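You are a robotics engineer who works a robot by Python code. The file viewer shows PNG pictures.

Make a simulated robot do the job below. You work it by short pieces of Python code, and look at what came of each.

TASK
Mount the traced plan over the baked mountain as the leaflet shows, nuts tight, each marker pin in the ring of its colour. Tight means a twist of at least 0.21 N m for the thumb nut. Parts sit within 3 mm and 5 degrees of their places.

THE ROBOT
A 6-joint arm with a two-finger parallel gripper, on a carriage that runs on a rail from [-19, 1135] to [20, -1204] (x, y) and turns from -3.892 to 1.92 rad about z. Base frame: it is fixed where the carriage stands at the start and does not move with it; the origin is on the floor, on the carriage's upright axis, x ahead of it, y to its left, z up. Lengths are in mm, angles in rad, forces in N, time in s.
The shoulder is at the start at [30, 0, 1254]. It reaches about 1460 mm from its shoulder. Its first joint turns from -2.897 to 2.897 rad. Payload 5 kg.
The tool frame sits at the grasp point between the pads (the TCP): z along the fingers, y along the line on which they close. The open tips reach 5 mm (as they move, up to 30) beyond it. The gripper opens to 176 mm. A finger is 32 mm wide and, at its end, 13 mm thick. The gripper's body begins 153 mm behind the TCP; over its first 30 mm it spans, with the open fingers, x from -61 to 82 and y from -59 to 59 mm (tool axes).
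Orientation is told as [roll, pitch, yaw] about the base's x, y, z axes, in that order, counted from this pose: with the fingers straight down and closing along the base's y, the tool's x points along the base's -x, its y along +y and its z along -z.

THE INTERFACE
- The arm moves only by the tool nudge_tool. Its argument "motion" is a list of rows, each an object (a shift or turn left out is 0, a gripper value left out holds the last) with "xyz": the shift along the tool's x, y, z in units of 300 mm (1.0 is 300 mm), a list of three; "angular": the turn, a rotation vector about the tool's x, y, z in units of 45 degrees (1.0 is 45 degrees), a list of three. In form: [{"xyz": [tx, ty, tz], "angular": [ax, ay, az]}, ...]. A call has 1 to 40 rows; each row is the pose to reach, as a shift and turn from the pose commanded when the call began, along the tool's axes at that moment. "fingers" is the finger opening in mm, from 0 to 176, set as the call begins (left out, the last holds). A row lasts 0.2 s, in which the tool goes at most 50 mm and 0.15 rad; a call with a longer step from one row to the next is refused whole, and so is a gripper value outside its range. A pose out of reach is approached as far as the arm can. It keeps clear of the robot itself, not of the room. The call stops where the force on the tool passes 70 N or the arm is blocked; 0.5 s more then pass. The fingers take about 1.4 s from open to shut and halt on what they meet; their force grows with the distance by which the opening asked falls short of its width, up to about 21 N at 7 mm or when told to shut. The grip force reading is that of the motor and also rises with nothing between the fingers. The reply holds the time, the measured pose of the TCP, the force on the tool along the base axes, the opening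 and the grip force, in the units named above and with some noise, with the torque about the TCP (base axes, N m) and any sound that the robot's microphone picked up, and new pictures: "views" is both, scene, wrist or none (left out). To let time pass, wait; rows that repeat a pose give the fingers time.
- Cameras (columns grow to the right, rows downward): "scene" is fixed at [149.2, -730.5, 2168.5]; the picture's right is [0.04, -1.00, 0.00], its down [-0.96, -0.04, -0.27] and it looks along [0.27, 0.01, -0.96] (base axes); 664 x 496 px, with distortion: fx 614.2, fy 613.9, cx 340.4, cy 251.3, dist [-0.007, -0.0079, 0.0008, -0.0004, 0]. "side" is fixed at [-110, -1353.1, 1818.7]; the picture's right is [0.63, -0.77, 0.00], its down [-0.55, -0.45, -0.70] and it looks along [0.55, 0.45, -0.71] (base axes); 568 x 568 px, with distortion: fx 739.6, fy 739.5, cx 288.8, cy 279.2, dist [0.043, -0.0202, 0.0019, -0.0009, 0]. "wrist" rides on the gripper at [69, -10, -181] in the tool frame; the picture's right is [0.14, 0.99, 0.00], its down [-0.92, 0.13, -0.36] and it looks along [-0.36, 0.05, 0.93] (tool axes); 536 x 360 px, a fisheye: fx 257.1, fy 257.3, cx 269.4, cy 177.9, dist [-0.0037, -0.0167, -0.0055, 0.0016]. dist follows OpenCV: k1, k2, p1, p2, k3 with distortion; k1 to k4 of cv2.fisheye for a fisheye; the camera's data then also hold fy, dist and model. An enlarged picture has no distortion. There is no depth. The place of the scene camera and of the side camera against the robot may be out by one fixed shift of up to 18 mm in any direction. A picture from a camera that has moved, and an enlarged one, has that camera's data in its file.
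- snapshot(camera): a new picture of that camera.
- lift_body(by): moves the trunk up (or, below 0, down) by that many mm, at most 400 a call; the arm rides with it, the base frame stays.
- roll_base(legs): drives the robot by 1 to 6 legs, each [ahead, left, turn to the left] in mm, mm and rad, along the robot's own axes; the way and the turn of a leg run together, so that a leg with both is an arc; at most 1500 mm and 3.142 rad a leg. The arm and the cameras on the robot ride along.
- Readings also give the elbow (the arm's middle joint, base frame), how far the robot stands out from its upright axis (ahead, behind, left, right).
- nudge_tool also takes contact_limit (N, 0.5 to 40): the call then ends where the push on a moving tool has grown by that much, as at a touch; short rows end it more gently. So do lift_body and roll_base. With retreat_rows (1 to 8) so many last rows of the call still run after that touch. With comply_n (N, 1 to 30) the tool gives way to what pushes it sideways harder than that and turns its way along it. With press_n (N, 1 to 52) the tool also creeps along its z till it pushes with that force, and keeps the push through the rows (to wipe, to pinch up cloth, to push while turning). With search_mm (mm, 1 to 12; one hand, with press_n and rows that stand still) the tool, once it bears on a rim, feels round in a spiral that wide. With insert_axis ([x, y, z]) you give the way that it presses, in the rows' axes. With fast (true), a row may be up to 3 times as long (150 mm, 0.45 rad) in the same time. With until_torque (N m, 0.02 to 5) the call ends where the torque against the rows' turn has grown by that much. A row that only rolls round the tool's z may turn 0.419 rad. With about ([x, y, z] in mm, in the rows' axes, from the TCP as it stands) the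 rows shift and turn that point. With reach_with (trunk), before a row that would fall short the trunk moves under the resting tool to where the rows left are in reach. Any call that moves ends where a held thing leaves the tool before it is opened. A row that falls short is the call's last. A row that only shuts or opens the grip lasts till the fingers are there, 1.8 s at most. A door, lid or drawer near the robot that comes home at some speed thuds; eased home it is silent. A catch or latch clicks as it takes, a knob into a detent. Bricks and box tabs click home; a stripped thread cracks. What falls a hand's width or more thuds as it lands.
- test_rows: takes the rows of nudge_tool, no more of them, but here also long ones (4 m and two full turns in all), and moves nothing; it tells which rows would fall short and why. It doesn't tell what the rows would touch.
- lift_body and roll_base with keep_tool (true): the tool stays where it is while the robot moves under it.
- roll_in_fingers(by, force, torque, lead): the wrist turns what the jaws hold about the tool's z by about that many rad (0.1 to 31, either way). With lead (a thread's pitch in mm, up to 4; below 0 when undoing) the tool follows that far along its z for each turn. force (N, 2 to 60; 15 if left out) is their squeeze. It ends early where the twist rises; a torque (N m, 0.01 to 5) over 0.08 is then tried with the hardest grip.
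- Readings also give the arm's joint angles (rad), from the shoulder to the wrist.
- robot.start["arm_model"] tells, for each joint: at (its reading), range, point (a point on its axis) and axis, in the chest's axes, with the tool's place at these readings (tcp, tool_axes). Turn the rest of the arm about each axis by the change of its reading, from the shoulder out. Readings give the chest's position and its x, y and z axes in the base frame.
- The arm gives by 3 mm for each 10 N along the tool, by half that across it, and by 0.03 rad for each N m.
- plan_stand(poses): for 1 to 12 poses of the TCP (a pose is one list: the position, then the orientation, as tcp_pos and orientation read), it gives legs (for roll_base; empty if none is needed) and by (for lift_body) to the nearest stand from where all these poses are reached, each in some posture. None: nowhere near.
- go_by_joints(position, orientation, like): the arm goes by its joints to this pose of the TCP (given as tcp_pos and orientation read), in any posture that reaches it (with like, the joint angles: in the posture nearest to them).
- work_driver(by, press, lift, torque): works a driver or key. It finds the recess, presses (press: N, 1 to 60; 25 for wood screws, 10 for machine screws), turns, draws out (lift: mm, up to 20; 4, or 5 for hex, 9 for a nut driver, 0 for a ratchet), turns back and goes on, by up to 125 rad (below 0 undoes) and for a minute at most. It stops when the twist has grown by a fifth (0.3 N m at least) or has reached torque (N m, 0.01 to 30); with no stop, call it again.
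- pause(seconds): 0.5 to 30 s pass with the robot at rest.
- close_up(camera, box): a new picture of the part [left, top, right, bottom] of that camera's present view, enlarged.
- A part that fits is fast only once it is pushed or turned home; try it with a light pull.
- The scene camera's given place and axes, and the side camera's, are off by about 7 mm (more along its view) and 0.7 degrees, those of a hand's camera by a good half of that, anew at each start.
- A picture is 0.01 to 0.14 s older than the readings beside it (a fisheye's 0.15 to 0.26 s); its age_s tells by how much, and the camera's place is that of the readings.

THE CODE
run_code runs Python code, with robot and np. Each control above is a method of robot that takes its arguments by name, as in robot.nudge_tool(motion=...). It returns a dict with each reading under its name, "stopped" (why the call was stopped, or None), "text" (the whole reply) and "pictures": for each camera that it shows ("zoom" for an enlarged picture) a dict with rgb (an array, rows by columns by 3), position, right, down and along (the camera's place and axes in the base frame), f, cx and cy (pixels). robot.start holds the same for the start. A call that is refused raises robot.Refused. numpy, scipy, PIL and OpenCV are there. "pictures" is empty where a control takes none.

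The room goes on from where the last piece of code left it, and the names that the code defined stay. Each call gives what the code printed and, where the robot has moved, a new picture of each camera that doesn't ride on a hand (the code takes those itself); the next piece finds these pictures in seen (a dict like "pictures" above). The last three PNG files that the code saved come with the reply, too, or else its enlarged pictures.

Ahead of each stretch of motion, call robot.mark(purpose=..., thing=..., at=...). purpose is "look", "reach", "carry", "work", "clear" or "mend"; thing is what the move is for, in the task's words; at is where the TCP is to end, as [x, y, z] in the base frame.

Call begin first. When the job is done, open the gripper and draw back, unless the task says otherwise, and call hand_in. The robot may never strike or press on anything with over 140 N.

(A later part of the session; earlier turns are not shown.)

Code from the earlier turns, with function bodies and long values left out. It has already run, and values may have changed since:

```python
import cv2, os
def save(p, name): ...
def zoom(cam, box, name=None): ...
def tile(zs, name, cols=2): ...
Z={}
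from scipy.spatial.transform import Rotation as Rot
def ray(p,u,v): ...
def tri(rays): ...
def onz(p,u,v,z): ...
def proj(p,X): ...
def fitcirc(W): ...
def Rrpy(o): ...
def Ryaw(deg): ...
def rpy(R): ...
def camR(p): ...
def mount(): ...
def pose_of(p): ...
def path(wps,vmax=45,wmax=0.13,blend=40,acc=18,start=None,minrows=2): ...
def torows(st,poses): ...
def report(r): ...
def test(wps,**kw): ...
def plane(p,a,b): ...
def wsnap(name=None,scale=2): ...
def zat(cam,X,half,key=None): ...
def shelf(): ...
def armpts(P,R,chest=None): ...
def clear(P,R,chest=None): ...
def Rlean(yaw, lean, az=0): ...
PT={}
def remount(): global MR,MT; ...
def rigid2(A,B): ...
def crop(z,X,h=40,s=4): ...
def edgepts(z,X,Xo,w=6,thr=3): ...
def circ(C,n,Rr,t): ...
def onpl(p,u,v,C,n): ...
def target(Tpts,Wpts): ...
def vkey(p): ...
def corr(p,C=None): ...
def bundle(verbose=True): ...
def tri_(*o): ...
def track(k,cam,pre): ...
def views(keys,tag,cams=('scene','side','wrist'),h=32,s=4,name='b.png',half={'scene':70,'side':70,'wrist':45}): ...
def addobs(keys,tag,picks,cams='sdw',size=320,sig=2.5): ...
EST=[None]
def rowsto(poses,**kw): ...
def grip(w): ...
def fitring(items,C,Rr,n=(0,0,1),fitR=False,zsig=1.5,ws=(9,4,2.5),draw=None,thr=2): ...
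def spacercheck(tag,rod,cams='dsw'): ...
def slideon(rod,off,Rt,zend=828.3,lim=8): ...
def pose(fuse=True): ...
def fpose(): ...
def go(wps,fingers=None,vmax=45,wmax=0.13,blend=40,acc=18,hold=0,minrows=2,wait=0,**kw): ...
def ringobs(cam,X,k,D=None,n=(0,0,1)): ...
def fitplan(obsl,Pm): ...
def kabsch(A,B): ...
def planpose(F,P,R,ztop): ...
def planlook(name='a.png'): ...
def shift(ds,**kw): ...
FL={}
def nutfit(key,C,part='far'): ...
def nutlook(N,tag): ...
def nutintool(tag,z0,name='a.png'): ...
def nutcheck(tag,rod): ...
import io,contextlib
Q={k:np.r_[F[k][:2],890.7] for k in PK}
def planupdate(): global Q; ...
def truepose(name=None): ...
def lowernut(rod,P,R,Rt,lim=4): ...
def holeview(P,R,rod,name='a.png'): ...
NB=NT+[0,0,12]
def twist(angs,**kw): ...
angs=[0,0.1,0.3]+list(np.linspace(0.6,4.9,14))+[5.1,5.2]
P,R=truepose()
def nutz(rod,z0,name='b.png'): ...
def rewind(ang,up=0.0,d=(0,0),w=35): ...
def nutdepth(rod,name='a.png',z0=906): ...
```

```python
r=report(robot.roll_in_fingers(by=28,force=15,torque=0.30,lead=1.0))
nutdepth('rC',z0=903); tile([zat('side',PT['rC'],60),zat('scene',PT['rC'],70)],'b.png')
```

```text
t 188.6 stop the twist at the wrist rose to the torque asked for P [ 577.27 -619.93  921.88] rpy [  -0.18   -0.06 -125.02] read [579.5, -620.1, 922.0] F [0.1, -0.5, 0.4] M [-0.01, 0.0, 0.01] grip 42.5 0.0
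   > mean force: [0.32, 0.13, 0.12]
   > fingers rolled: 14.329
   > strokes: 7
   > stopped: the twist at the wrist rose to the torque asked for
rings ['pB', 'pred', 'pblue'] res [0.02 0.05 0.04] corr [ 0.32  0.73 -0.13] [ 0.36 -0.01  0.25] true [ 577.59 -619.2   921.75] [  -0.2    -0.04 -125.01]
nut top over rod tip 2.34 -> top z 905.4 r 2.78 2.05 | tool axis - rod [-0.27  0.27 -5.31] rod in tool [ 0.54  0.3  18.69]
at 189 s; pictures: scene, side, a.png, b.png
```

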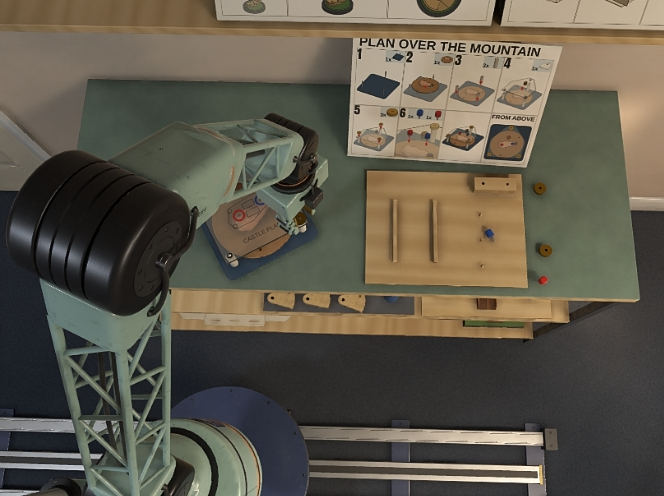

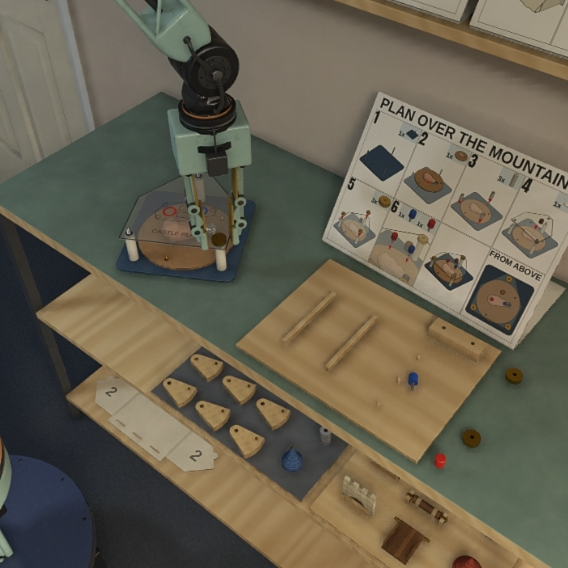

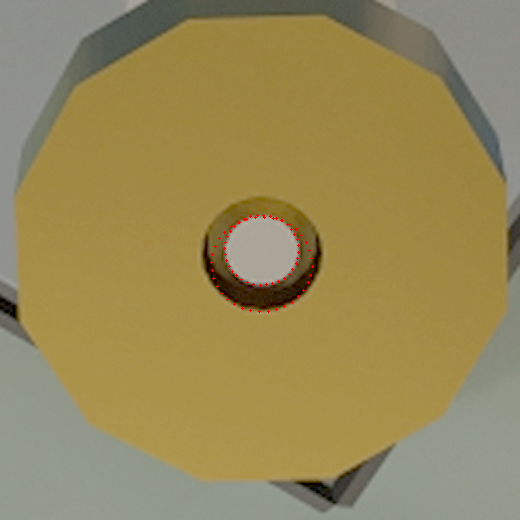

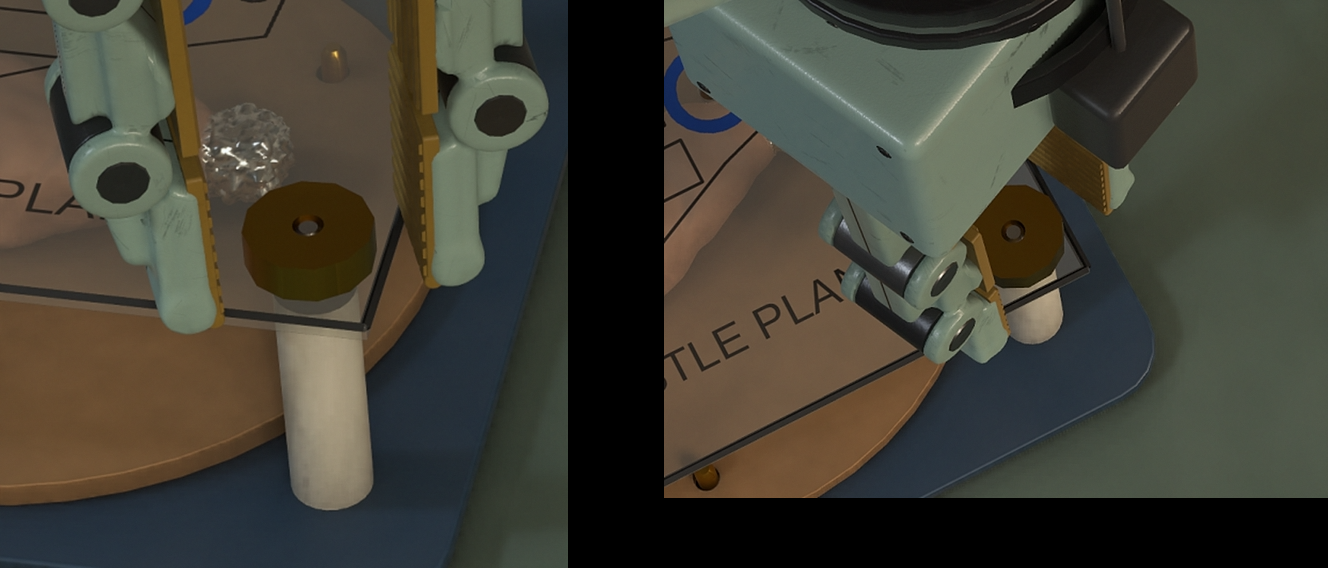

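```python
def nutside(rod,name='a.png'):
    z=zat('side',PT[rod],60); z=crop(z,PT[rod]-[0,0,8],100,3); im=np.ascontiguousarray(z['rgb']).copy(); t=np.linspace(0,2*np.pi,60)
    for zz,rr,col in ((903.6,13.8,(255,0,0)),(903.6,3.3,(255,0,0)),(890.6,13.8,(0,255,0))):
        for q in proj(corr(z),circ(np.r_[PT[rod][:2],zz],[0,0,1],rr,t)): cv2.circle(im,tuple(np.round(q).astype(int).tolist()),1,col,-1)
    tile([z['rgb'],im],name); return im
nutside('rC');
```

```text
at 189 s; pictures: a.png
```

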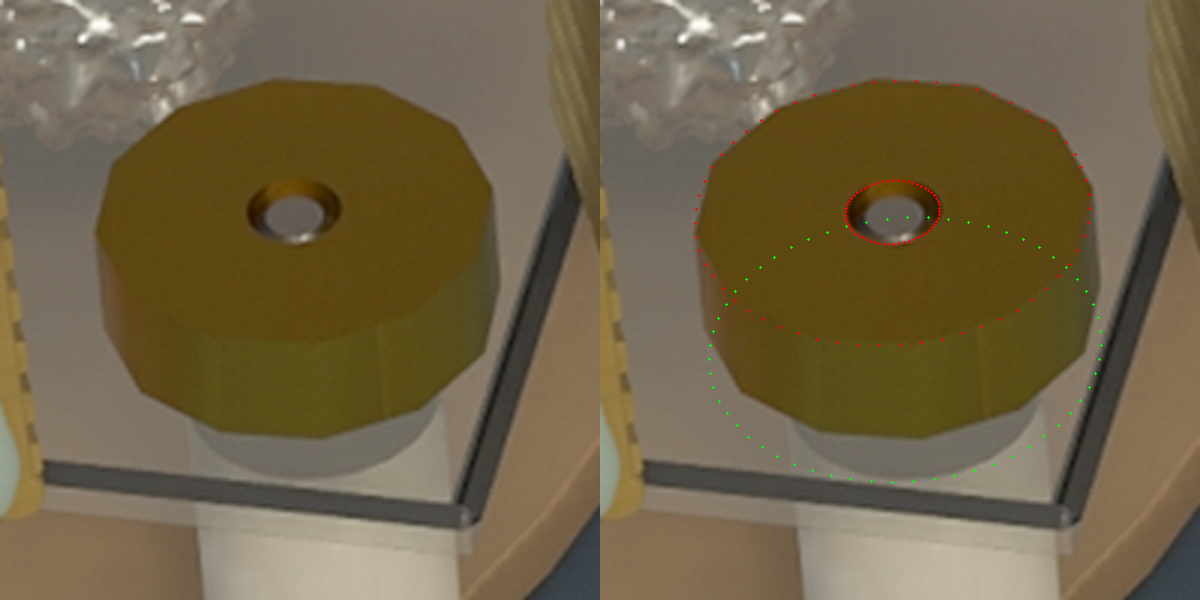

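```python
P,R=fpose()
robot.mark(purpose='clear',thing='thumb nut',at=[P[0],P[1],950])
r=go([([P[0],P[1],950],Ryaw(-125))],vmax=24,acc=12)
N=PT['nut1']; Rg=Ryaw(60+FL['nut1']); G=np.array([N[0],N[1],853.3])
robot.mark(purpose='reach',thing='thumb nut',at=G.tolist())
r=go([([625,-870,945],Ryaw(-33)),(G+[-8,22,52],Ryaw(56)),(G+[0,0,28],Rg)],vmax=40,wmax=0.148,acc=14,blend=25,hold=3)
def nutlook(N,tag):
    zat('wrist',N,55,'w'+tag); D={}
    P,R=pose(); dz=P[2]-fpose()[0][2]
    C,_=fitring([('w'+tag,'all')],N+[0,0,dz],3.3,zsig=0.01,ws=(10,5,2),draw=D)
    print('in tool',R.T@(C-P)); tile(list(D.values())+[zat('side',N+[0,0,15],70)],'a.png'); return C
C=nutlook(N,'27')
```

```text
rows 3 min shelf clearance 106.0
t 189.6 stop None P [ 579.63 -621.07  948.52] rpy [  -0.      0.09 -125.  ] read [578.3, -620.2, 948.7] F [-0.2, -0.4, -0.4] M [0.0, 0.01, 0.01] grip 42.5 0.1
   > joints allow a turn about the tool's z of: [1.222, -4.712]
rows 25 min shelf clearance 47.6
t 195.3 stop None P [  699.18 -1162.18   883.64] rpy [ 0.14  0.02 62.58] read [698.3, -1162.0, 883.8] F [0.1, 0.2, 0.3] M [-0.03, -0.03, 0.01] grip 42.5 0.0
   > mean force: [-0.09, -0.11, -0.74]
   > joints allow a turn about the tool's z of: [4.887, -1.047]
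ring [  697.99 -1163.09   833.64     3.3 ] n 72 med 0.002
in tool [ 1.34  0.52 50.  ]
at 195 s; pictures: scene, side, a.png
```

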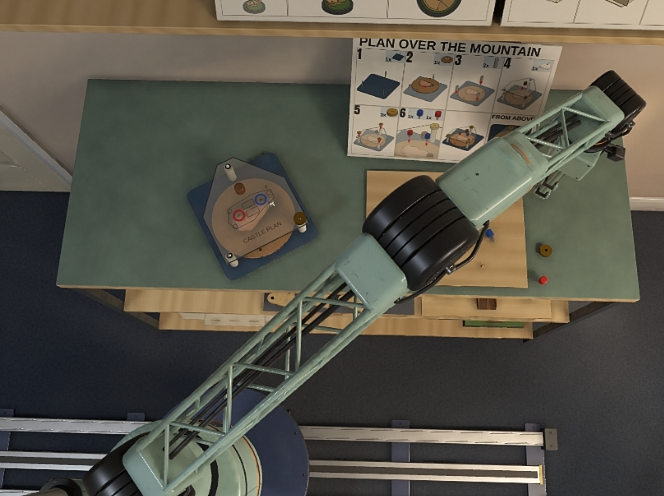

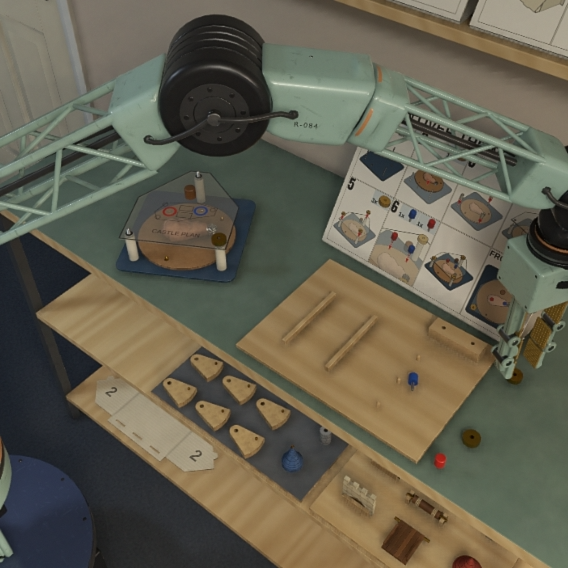

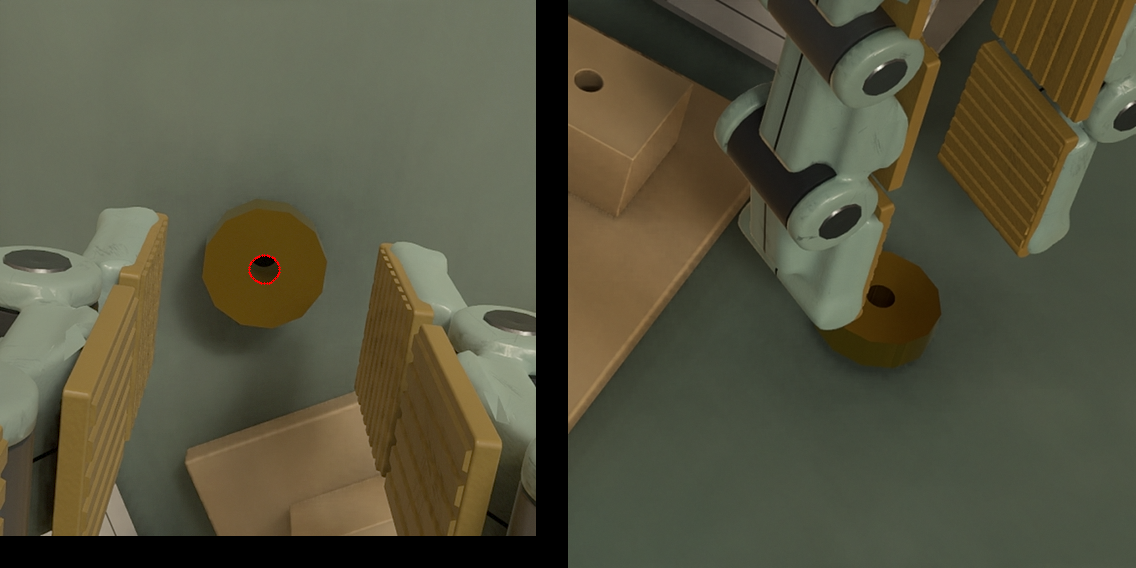

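```python
EST[0]=pose(); G=np.array([C[0],C[1],C[2]+19.3])-Rg@[0.2,0.3,0]
r=go([(G+[0,0,18],Rg),(G,Rg)],fingers=38,vmax=12,acc=5,blend=6)
r=grip(0); EST[0]=None
assert 24<r['grip_width']<30
P,R=fpose(); v=nutintool('28',P[2]-833.8,'b.png'); NT=v.copy(); NB=v+[0,0,13]
Rt=Ryaw(140); T=PT['rA']+[0,0,4.5]-Rt@NB
wps=[(P+[-8,0,62],Rg),([640,-860,945],Ryaw(100)),(T+[-12,-35,9],Rt),(T+[0,0,7],Rt),(T,Rt)]
st,ps=path(wps,vmax=46,acc=9,blend=25); print([clear(p,R)[0] for p,R in ps])
assert min(clear(p,R)[0] for p,R in ps)>12
robot.mark(purpose='carry',thing='thumb nut',at=(T-[0,0,11]).tolist())
r=go(wps,vmax=46,acc=9,blend=25,hold=3)
planupdate(); P,R=truepose(); print('nut bottom - rod',P+R@NB-PT['rA'])
tile([zat('wrist',P+R@NT,40),zat('side',PT['rA'],60)],'a.png')
```

```text
rows 5 min shelf clearance 64.3
t 196.6 stop None P [  698.76 -1163.14   852.54] rpy [ 0.15  0.02 62.65] read [698.7, -1162.7, 852.3] F [0.3, 0.6, -0.3] M [0.0, -0.05, 0.01] grip 38.4 0.1
   > joints allow a turn about the tool's z of: [4.887, -1.047]
t 197.4 stop None P [  699.2  -1162.79   851.98] rpy [-0.34 -0.16 62.57] read [698.4, -1162.6, 852.0] F [-0.1, 0.4, 0.6] M [0.01, -0.02, 0.0] grip 26.9 20.7
   > mean force: [-0.04, 0.01, 0.16]
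   > joints allow a turn about the tool's z of: [4.887, -1.047]
ring [  698.36 -1163.9    833.78     3.32] n 72 med 0.003
w28 centre [  698.44 -1163.8 ] flat normal 2.9 apothem 13.46 med 0.034
nut top in tool [ 1.43  0.34 18.19]
[82.9, 73.9, 58.7, 43.2, 39.7, 39.7, 40.6, 42.2, 44.8, 47.7, 49.8, 46.2, 41.8, 37.8, 34.1, 30.7, 27.8, 25.1, 22.7, 20.3, 18.9, 18.9, 22.9]
rows 23 min shelf clearance 18.9
t 202.7 stop None P [ 691.8  -448.16  936.98] rpy [  0.15  -0.18 140.38] read [693.3, -448.4, 937.1] F [0.2, -0.5, -0.2] M [-0.01, -0.02, -0.04] grip 26.9 20.1
   > mean force: [0.15, -0.12, -0.56]
   > joints allow a turn about the tool's z of: [5.411, -0.349]
[('pB', 'side'), ('pred', 'side'), ('pblue', 'side'), ('pB', 'scene'), ('pred', 'scene'), ('pblue', 'scene')]
plan moved [ 0.1  -0.07  0.  ] 0.041 res [0.11 0.18 0.08 0.13 0.07 0.14]
rings ['pblue'] res [0.01] corr [-0.34  1.36  0.02] [ 0.72  0.2  -0.44] true [ 691.46 -446.8   936.99] [  0.13  -0.21 140.36]
nut bottom - rod [-3.89  2.37  2.76]
at 203 s; pictures: scene, side, b.png, a.png
```

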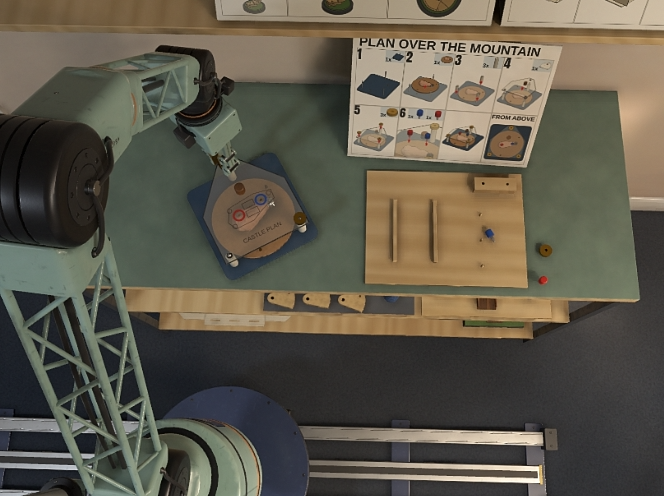

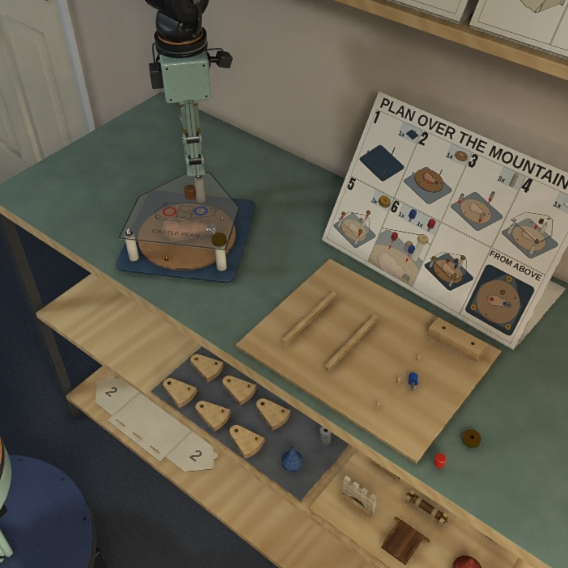

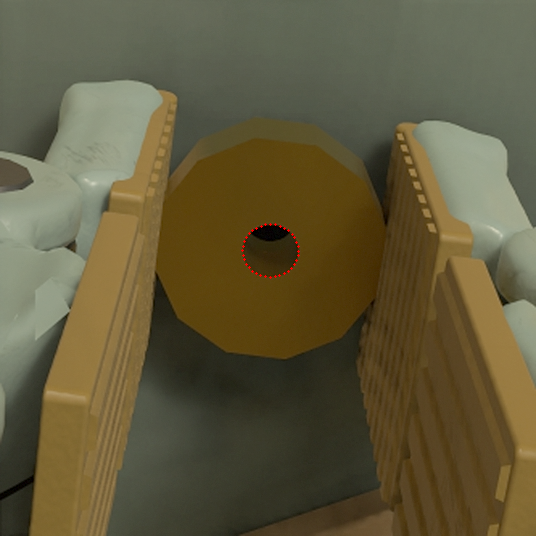

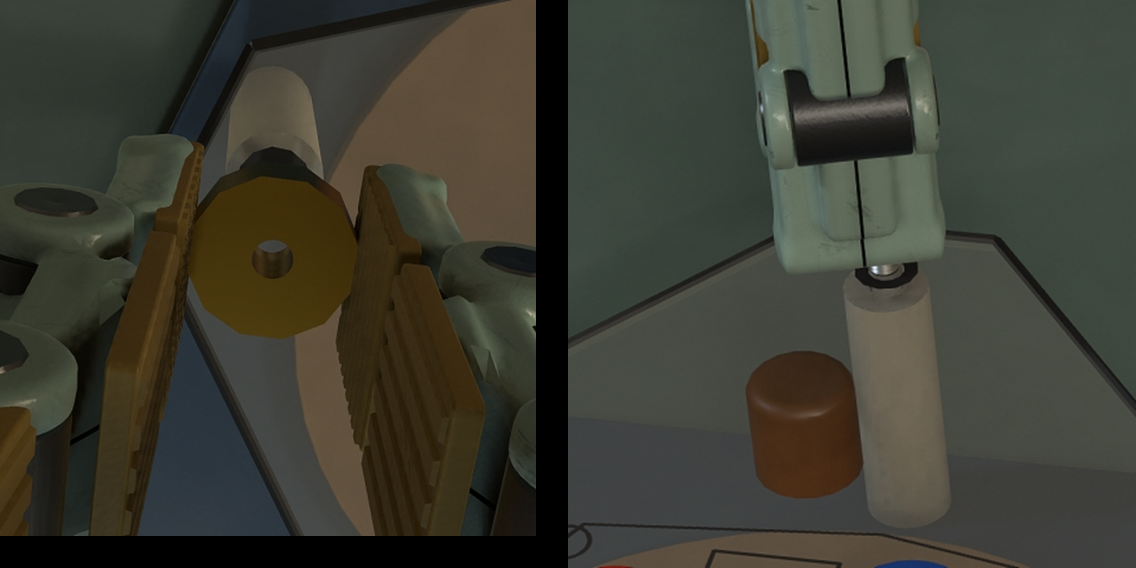

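```python
Pc,Rc=pose(); back=lambda X:(np.array(X)-P)@R@Rc.T+Pc
z=zat('wrist',Pc+Rc@NT,30); im=np.ascontiguousarray((255*(z['rgb']/255.)**0.6).astype(np.uint8)); t=np.linspace(0,2*np.pi,48)
for X,col in ((circ(Q['pA'],[0,0,1],6.65,t),(255,0,0)),(circ(P+R@NT,[0,0,1],3.3,t),(0,255,0))):
    for q in proj(corr(z),back(X)): cv2.circle(im,tuple(np.round(q).astype(int).tolist()),1,col,-1)
z2=zat('side',PT['rA'],60); im2=np.ascontiguousarray(z2['rgb']).astype(np.uint8).copy()
for q in proj(corr(z2),[P+R@[0,26.5,h] for h in (22,24,26,28)]): cv2.circle(im2,tuple(np.round(q).astype(int).tolist()),1,(255,0,0),-1)
tile([im,im2],'a.png'); truepose('b.png');
```

```text
rings ['pblue'] res [0.01] corr [-0.34  1.36  0.02] [ 0.72  0.2  -0.44] true [ 691.46 -446.8   936.99] [  0.13  -0.21 140.36]
at 203 s; pictures: a.png, b.png
```

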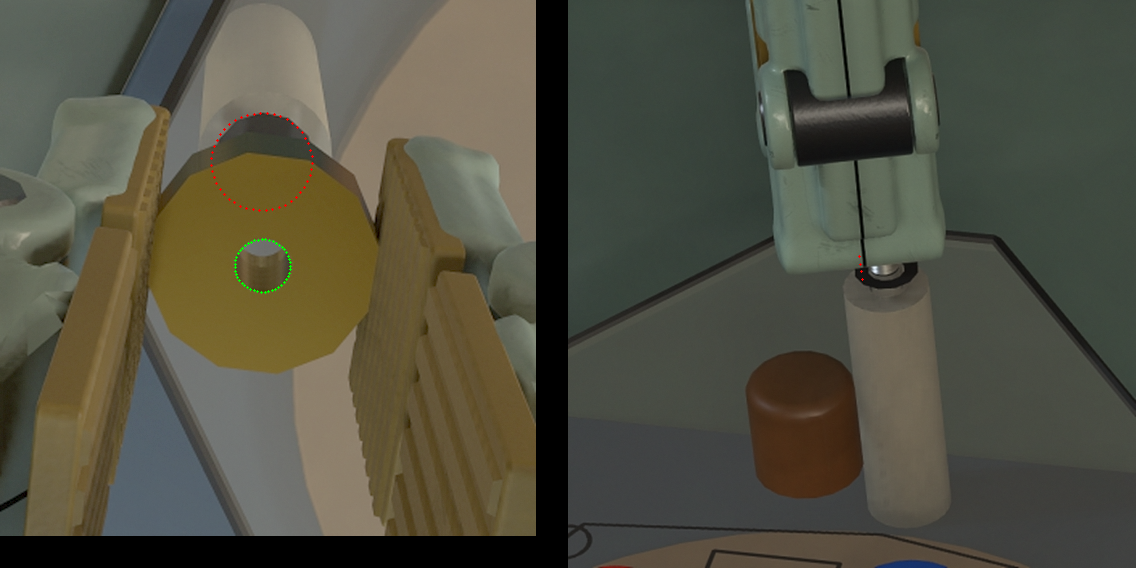

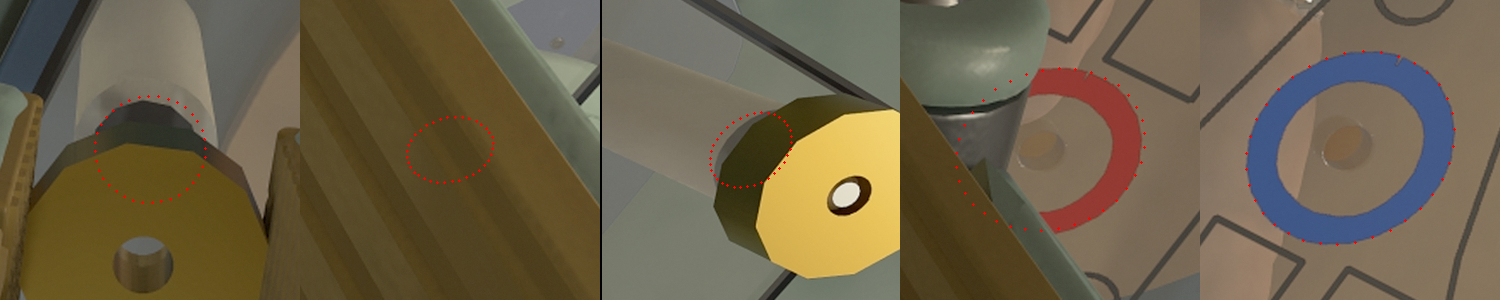

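```python
def lowernut(rod,P,R,lim=6,hs=(3.5,3,2,1,0,-1,-2.2,-3.5,-5,-6.2,-7.2,-8)):
    EST[0]=(P,R)
    return rowsto([(PT[rod]+[0,0,h]-R@NB,R) for h in hs],contact_limit=lim)
r=lowernut('rA',P+R@[0.3,0,0],R)
P,R=truepose(); print('nut bottom - rod',P+R@NB-PT['rA']); holeview(P,R,'rA')
```

```text
t 205.5 stop None P [ 694.3  -451.72  927.36] rpy [ -0.12  -0.04 140.33] read [696.8, -451.2, 927.7] F [2.5, 1.0, 0.5] M [0.04, -0.11, 0.01] grip 26.7 20.6
   > joints allow a turn about the tool's z of: [5.411, -0.349]
rings ['pblue'] res [0.02] corr [-0.18  2.21 -0.12] [ 1.01  0.06 -0.61] true [ 694.12 -449.51  927.24] [ -0.16  -0.08 140.3 ]
nut bottom - rod [-1.07 -0.27 -6.99]
at 206 s; pictures: scene, side, a.png
```

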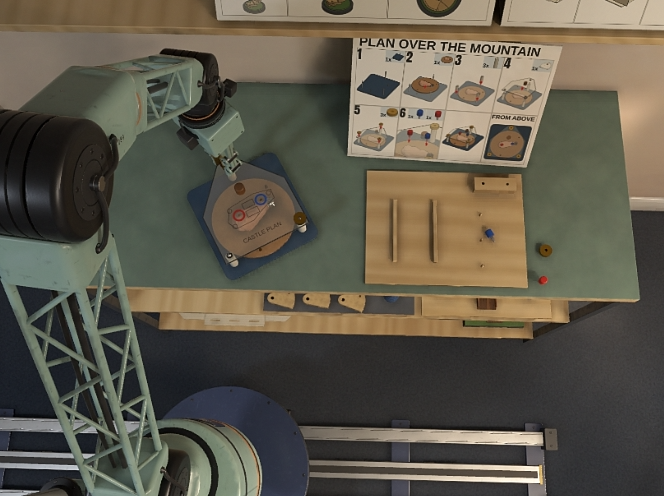

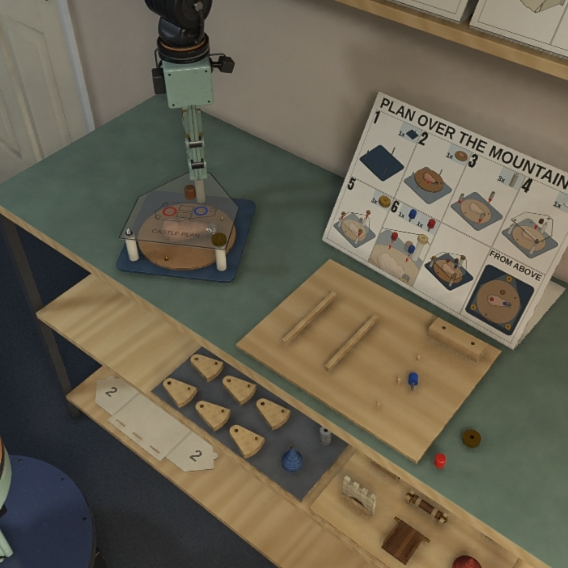

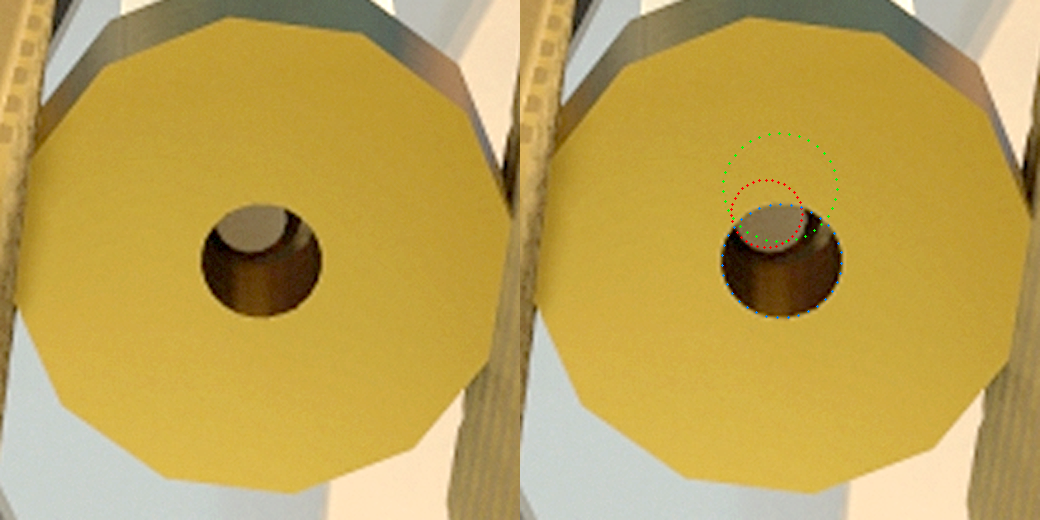

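```python
def twist(angs,d=(0,0,0),**kw):
    v=(fpose()[1].T@np.array(d,float)/300).tolist()
    rows=[{'xyz':v,'angular':[0,0,a/(np.pi/4)]} for a in angs]
    r=report(robot.nudge_tool(motion=rows,**kw)); EST[0]=None; return r
robot.mark(purpose='work',thing='thumb nut',at=[PT['rA'][0],PT['rA'][1],922])
angs=[0,0.1,0.3]+list(np.linspace(0.6,4.6,13))+[4.8,4.9,4.9]
try: r=twist(angs,d=(0.8,0.4,0),press_n=4,until_torque=0.15,about=[1.1,0,24])
except robot.Refused as e: print('refused',e)
zt,P,R=nutdepth('rA',z0=907.5); tile([zat('side',PT['rA'],60),zat('scene',PT['rA'],70)],'b.png')
```

```text
t 211.0 stop None P [ 695.93 -451.83  924.07] rpy [  -0.1     0.21 -140.6 ] read [697.5, -451.8, 925.4] F [2.0, 3.4, 1.2] M [0.08, -0.05, -0.01] grip 26.0 20.5
   > joints allow a turn about the tool's z of: [0.524, -5.236]
rings [] res [] corr [0. 0. 0.] [0. 0. 0.] true [ 695.93 -451.83  924.07] [  -0.1     0.21 -140.6 ]
nut top over rod tip 2.58 -> top z 905.63 r 3.45 1.88 | tool axis - rod [-0.12 -1.42 -2.98] rod in tool [ 0.49 -1.11 21.03]
at 211 s; pictures: scene, side, a.png, b.png
```

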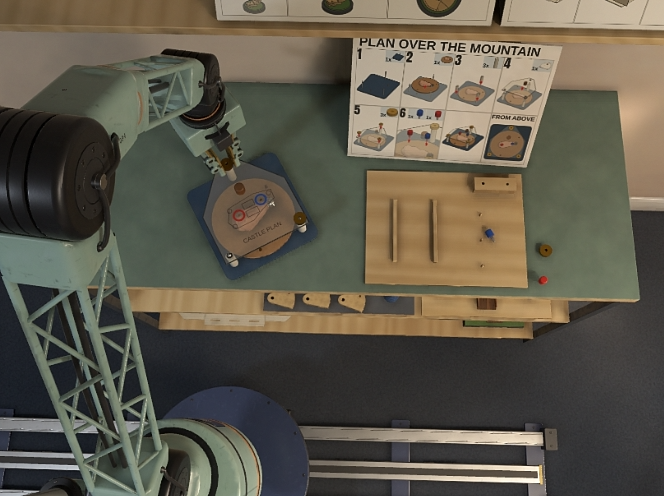

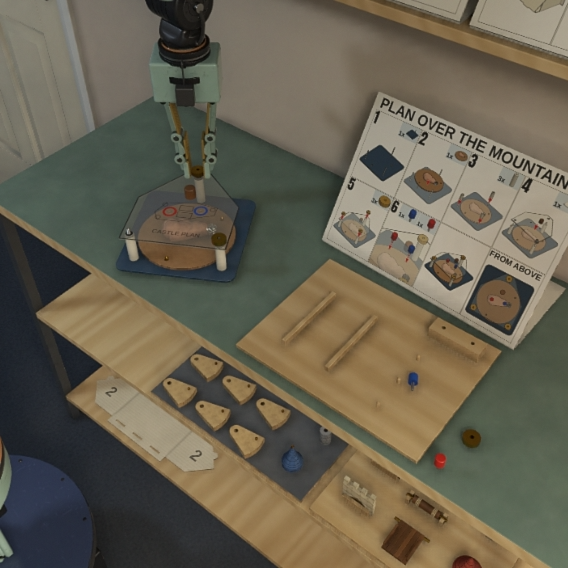

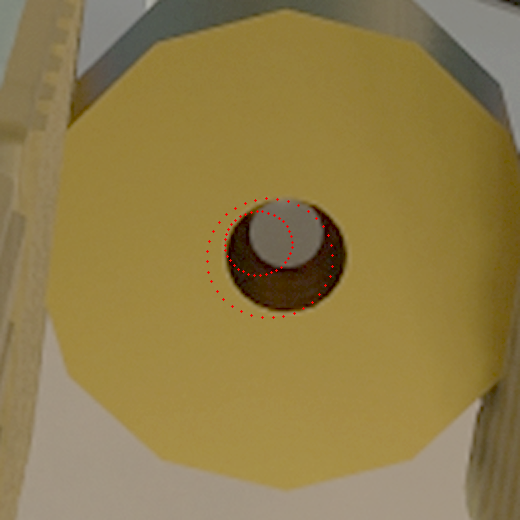

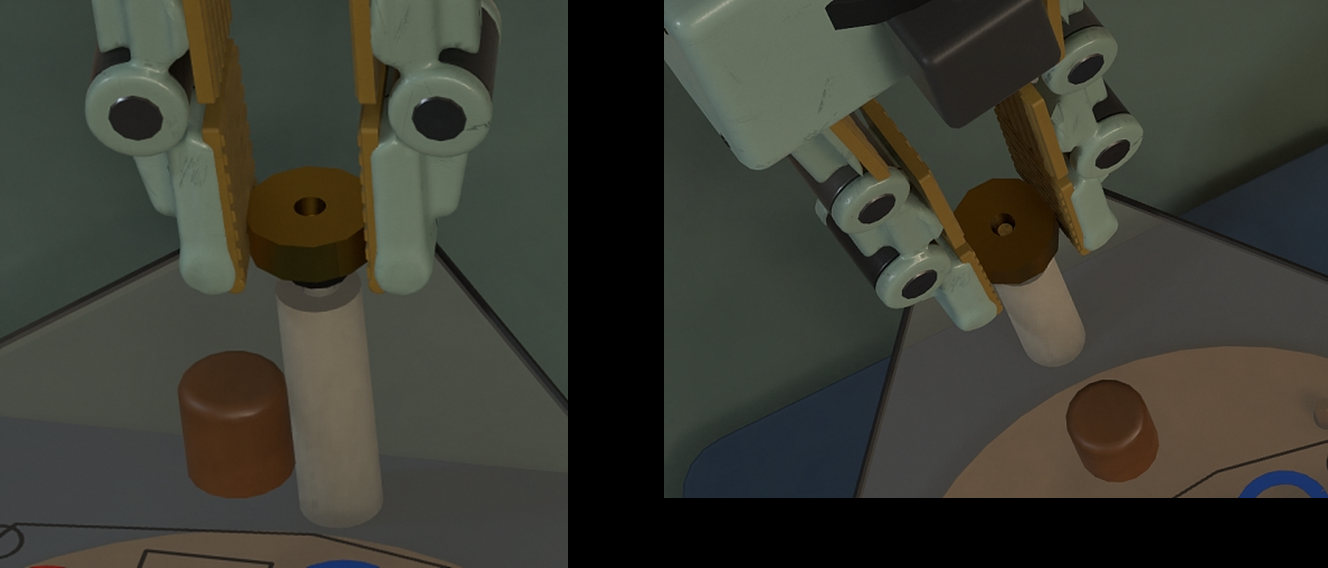

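```python
z1=nutz('rA',907,'a.png')
r=rewind(2.2,up=2.2,d=(0.9,1.0))
r=report(robot.roll_in_fingers(by=28,force=15,torque=0.30,lead=1.0))
nutside('rA'); P,R=pose(); tile([zat('wrist',P+R@[0,0,20],25),zat('scene',PT['rA'],70)],'b.png')
```

```text
side nut top z 906.89 lateral 0.13 r 3.3
scene nut top z 906.95 lateral 0.26 r 3.31
t 214.1 stop None P [ 697.75 -451.29  925.92] rpy [ -0.01  -0.07 -14.08] read [696.5, -451.4, 925.8] F [0.8, 0.0, 0.0] M [-0.03, -0.02, 0.0] grip 35.3 0.0
   > joints allow a turn about the tool's z of: [2.793, -3.142]
t 269.4 stop the twist at the wrist rose to the torque asked for P [ 696.97 -451.07  922.5 ] rpy [  0.01   0.03 -55.44] read [697.8, -450.0, 921.4] F [0.0, -0.8, 0.6] M [0.01, 0.0, 0.0] grip 41.2 0.0
   > mean force: [-0.22, 0.24, -0.01]
   > fingers rolled: 20.543
   > strokes: 9
   > stopped: the twist at the wrist rose to the torque asked for
at 269 s; pictures: scene, side, a.png, b.png
```

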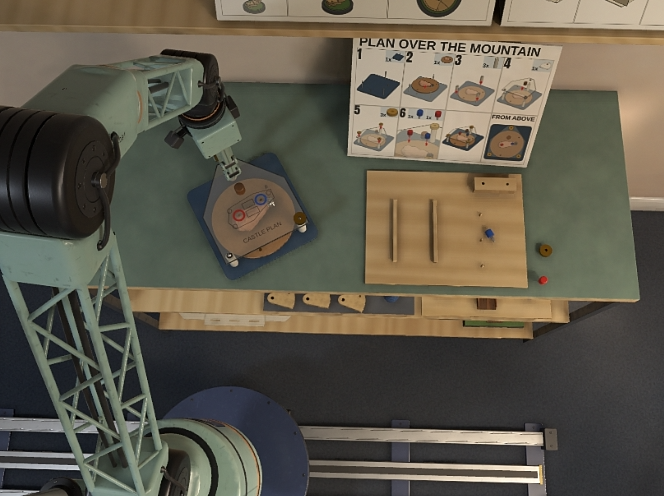

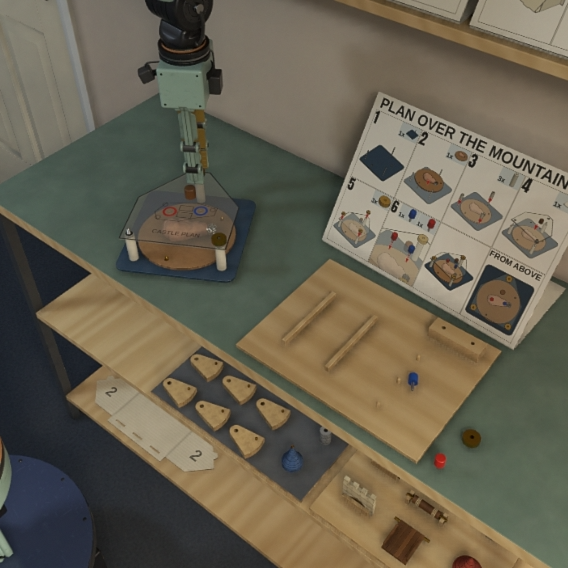

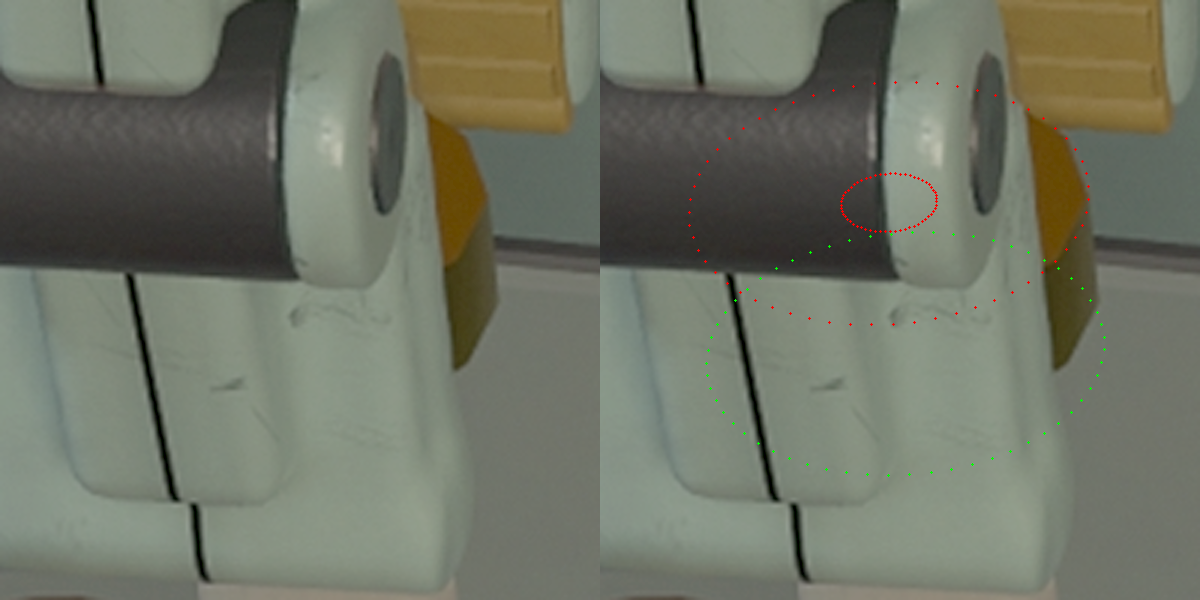

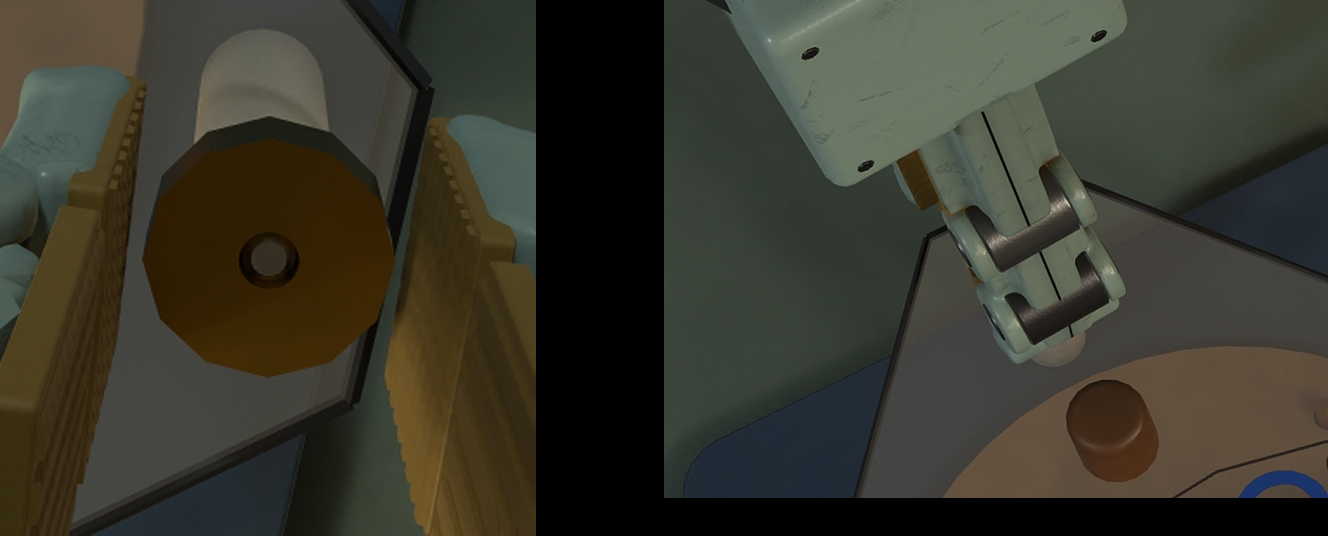

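```python
P,R=fpose()
robot.mark(purpose='clear',thing='thumb nut',at=[P[0],P[1],952])
r=go([([P[0]-1,P[1],952],Rlean(-55,3,0))],vmax=24,acc=12)
N=PT['nut3']; Rg=Ryaw(30+FL['nut3']); G=np.array([N[0],N[1],853.3])
robot.mark(purpose='reach',thing='thumb nut',at=G.tolist())
r=go([([672,-570,960],Rlean(-38,3,0)),(G+[6,25,52],Ryaw(48)),(G+[0,0,28],Rg)],vmax=46,wmax=0.148,acc=12,blend=25,hold=3)
C=nutlook(N,'29'); nutside('rA','b.png'); planupdate()
```

```text
rows 3 min shelf clearance 22.3
t 270.5 stop None P [ 696.09 -452.13  952.81] rpy [  2.4   -1.59 -54.89] read [696.9, -450.2, 952.2] F [-0.2, -0.2, -0.3] M [-0.02, 0.02, -0.01] grip 41.2 0.0
   > joints allow a turn about the tool's z of: [2.094, -3.84]
rows 20 min shelf clearance 22.7
t 275.1 stop None P [  548.44 -1166.69   883.04] rpy [ 0.11  0.01 51.73] read [550.0, -1167.2, 882.2] F [-0.5, -0.1, 0.3] M [0.0, 0.0, 0.01] grip 41.2 0.1
   > mean force: [0.01, -0.31, -0.32]
   > joints allow a turn about the tool's z of: [4.887, -1.047]
ring [  548.53 -1168.96   834.14     3.3 ] n 72 med 0.002
in tool [ 1.71 -1.57 48.9 ]
[('pB', 'side'), ('pred', 'side'), ('pblue', 'side'), ('pB', 'scene'), ('pred', 'scene'), ('pblue', 'scene')]
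plan moved [0.06 0.01 0.  ] -0.029 res [0.15 0.15 0.08 0.17 0.07 0.11]
at 275 s; pictures: scene, side, a.png, b.png
```

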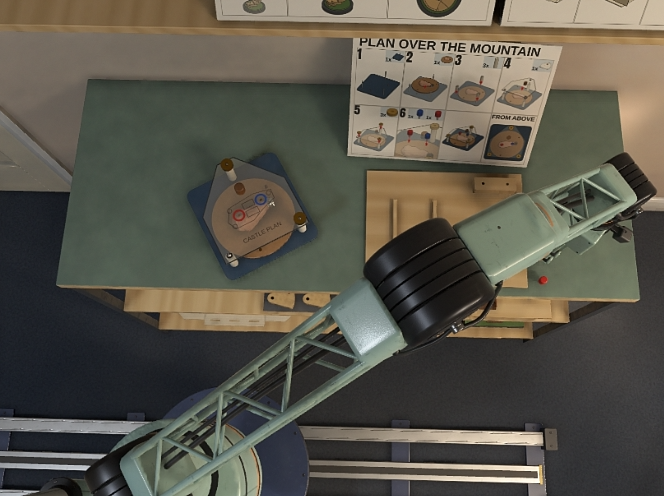

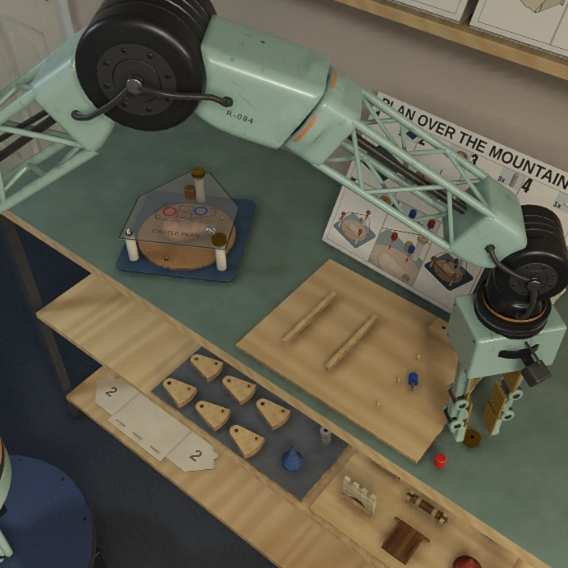

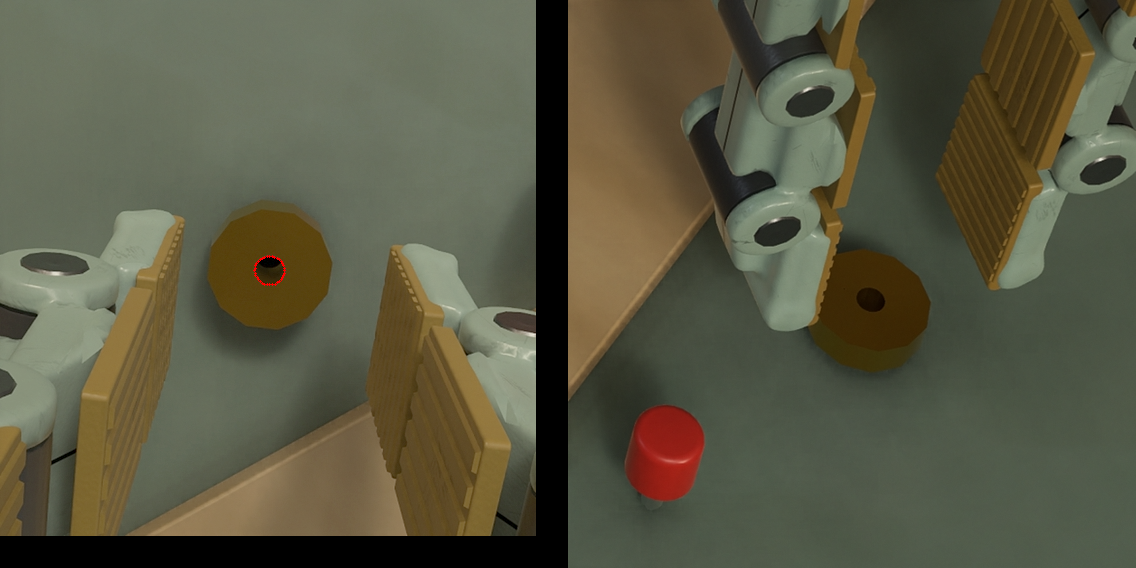

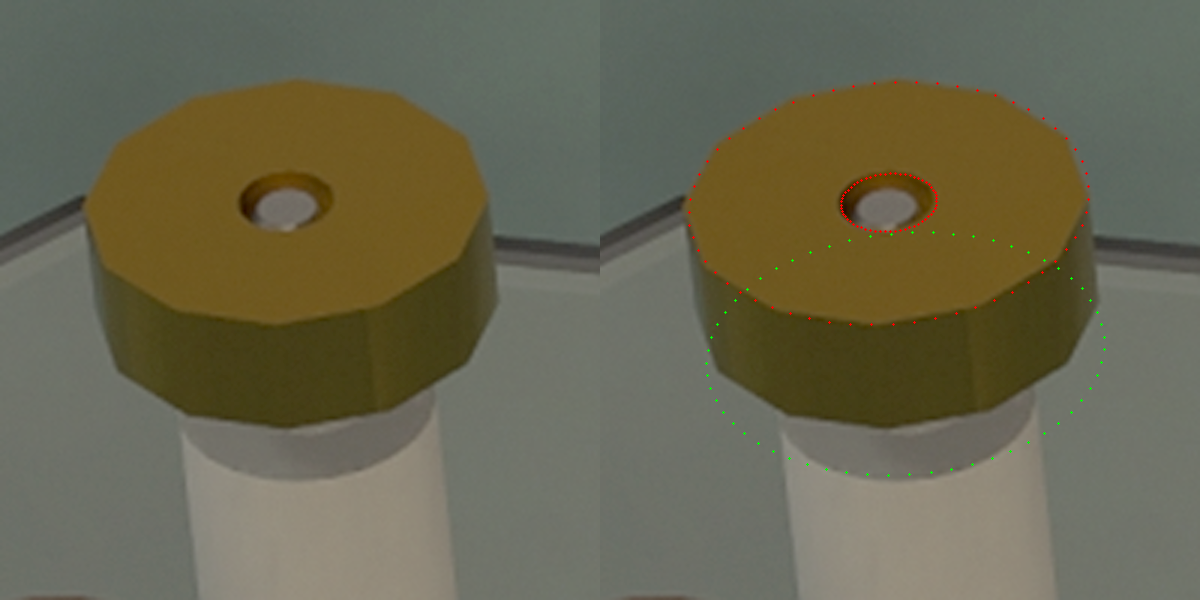

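```python
EST[0]=pose(); G=np.array([C[0],C[1],C[2]+19.8])-Rg@[0.0,0.3,0]
r=go([(G+[0,0,18],Rg),(G,Rg)],fingers=37,vmax=12,acc=5,blend=6)
r=grip(0); EST[0]=None
assert 24<r['grip_width']<30
P,R=fpose(); v=nutintool('30',P[2]-833.8,'b.png'); NT=v.copy(); NB=v+[0,0,13]
Rt=Ryaw(132); T=PT['rB']+[0,0,6]-Rt@NB
EST[0]=(P,Rot.from_matrix(np.array([R,Rg])).mean().as_matrix())
robot.mark(purpose='carry',thing='thumb nut',at=(T-[0,0,12]).tolist())
r=go([(P+[0,0,70],Rg),(T+[2,-28,20],Rt),(T+[0,0,11],Rt),(T,Rt)],vmax=46,acc=9,blend=25,hold=3)
P,R=truepose(); print('nut bottom - rod',P+R@NB-PT['rB'])
tile([zat('wrist',P+R@NT,40),zat('side',PT['rB'],60)],'a.png')
```

```text
rows 5 min shelf clearance 165.3
t 276.6 stop None P [  548.17 -1170.39   853.71] rpy [ 0.08  0.03 51.73] read [549.3, -1171.8, 853.9] F [-0.8, 0.8, 0.3] M [0.01, 0.04, 0.0] grip 36.9 0.1
   > joints allow a turn about the tool's z of: [4.887, -1.047]
t 277.3 stop None P [  548.15 -1170.41   853.51] rpy [ 0.09  0.04 51.73] read [549.3, -1171.9, 853.6] F [0.1, 0.0, -0.4] M [0.01, -0.01, -0.03] grip 26.8 21.0
   > mean force: [-0.01, 0.03, -0.18]
   > joints allow a turn about the tool's z of: [4.887, -1.047]
ring [  548.79 -1168.97   833.75     3.32] n 72 med 0.003
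w30 centre [  548.93 -1168.84] flat normal 23.0 apothem 13.43 med 0.041
nut top in tool [-1.53  0.35 19.75]
rows 22 min shelf clearance 149.6
t 282.4 stop None P [ 492.32 -471.82  939.55] rpy [  0.03  -0.17 131.83] read [494.3, -471.4, 939.5] F [-0.9, 0.7, 0.2] M [0.0, 0.0, 0.0] grip 26.8 20.4
   > mean force: [0.03, 0.06, -0.71]
   > joints allow a turn about the tool's z of: [5.411, -0.524]
rings ['pred'] res [0.01] corr [0.19 0.69 0.12] [ 0.41 -0.12  0.04] true [ 492.51 -471.13  939.67] [  0.01  -0.18 131.83]
nut bottom - rod [-0.01  2.96  3.87]
at 282 s; pictures: scene, side, b.png, a.png
```

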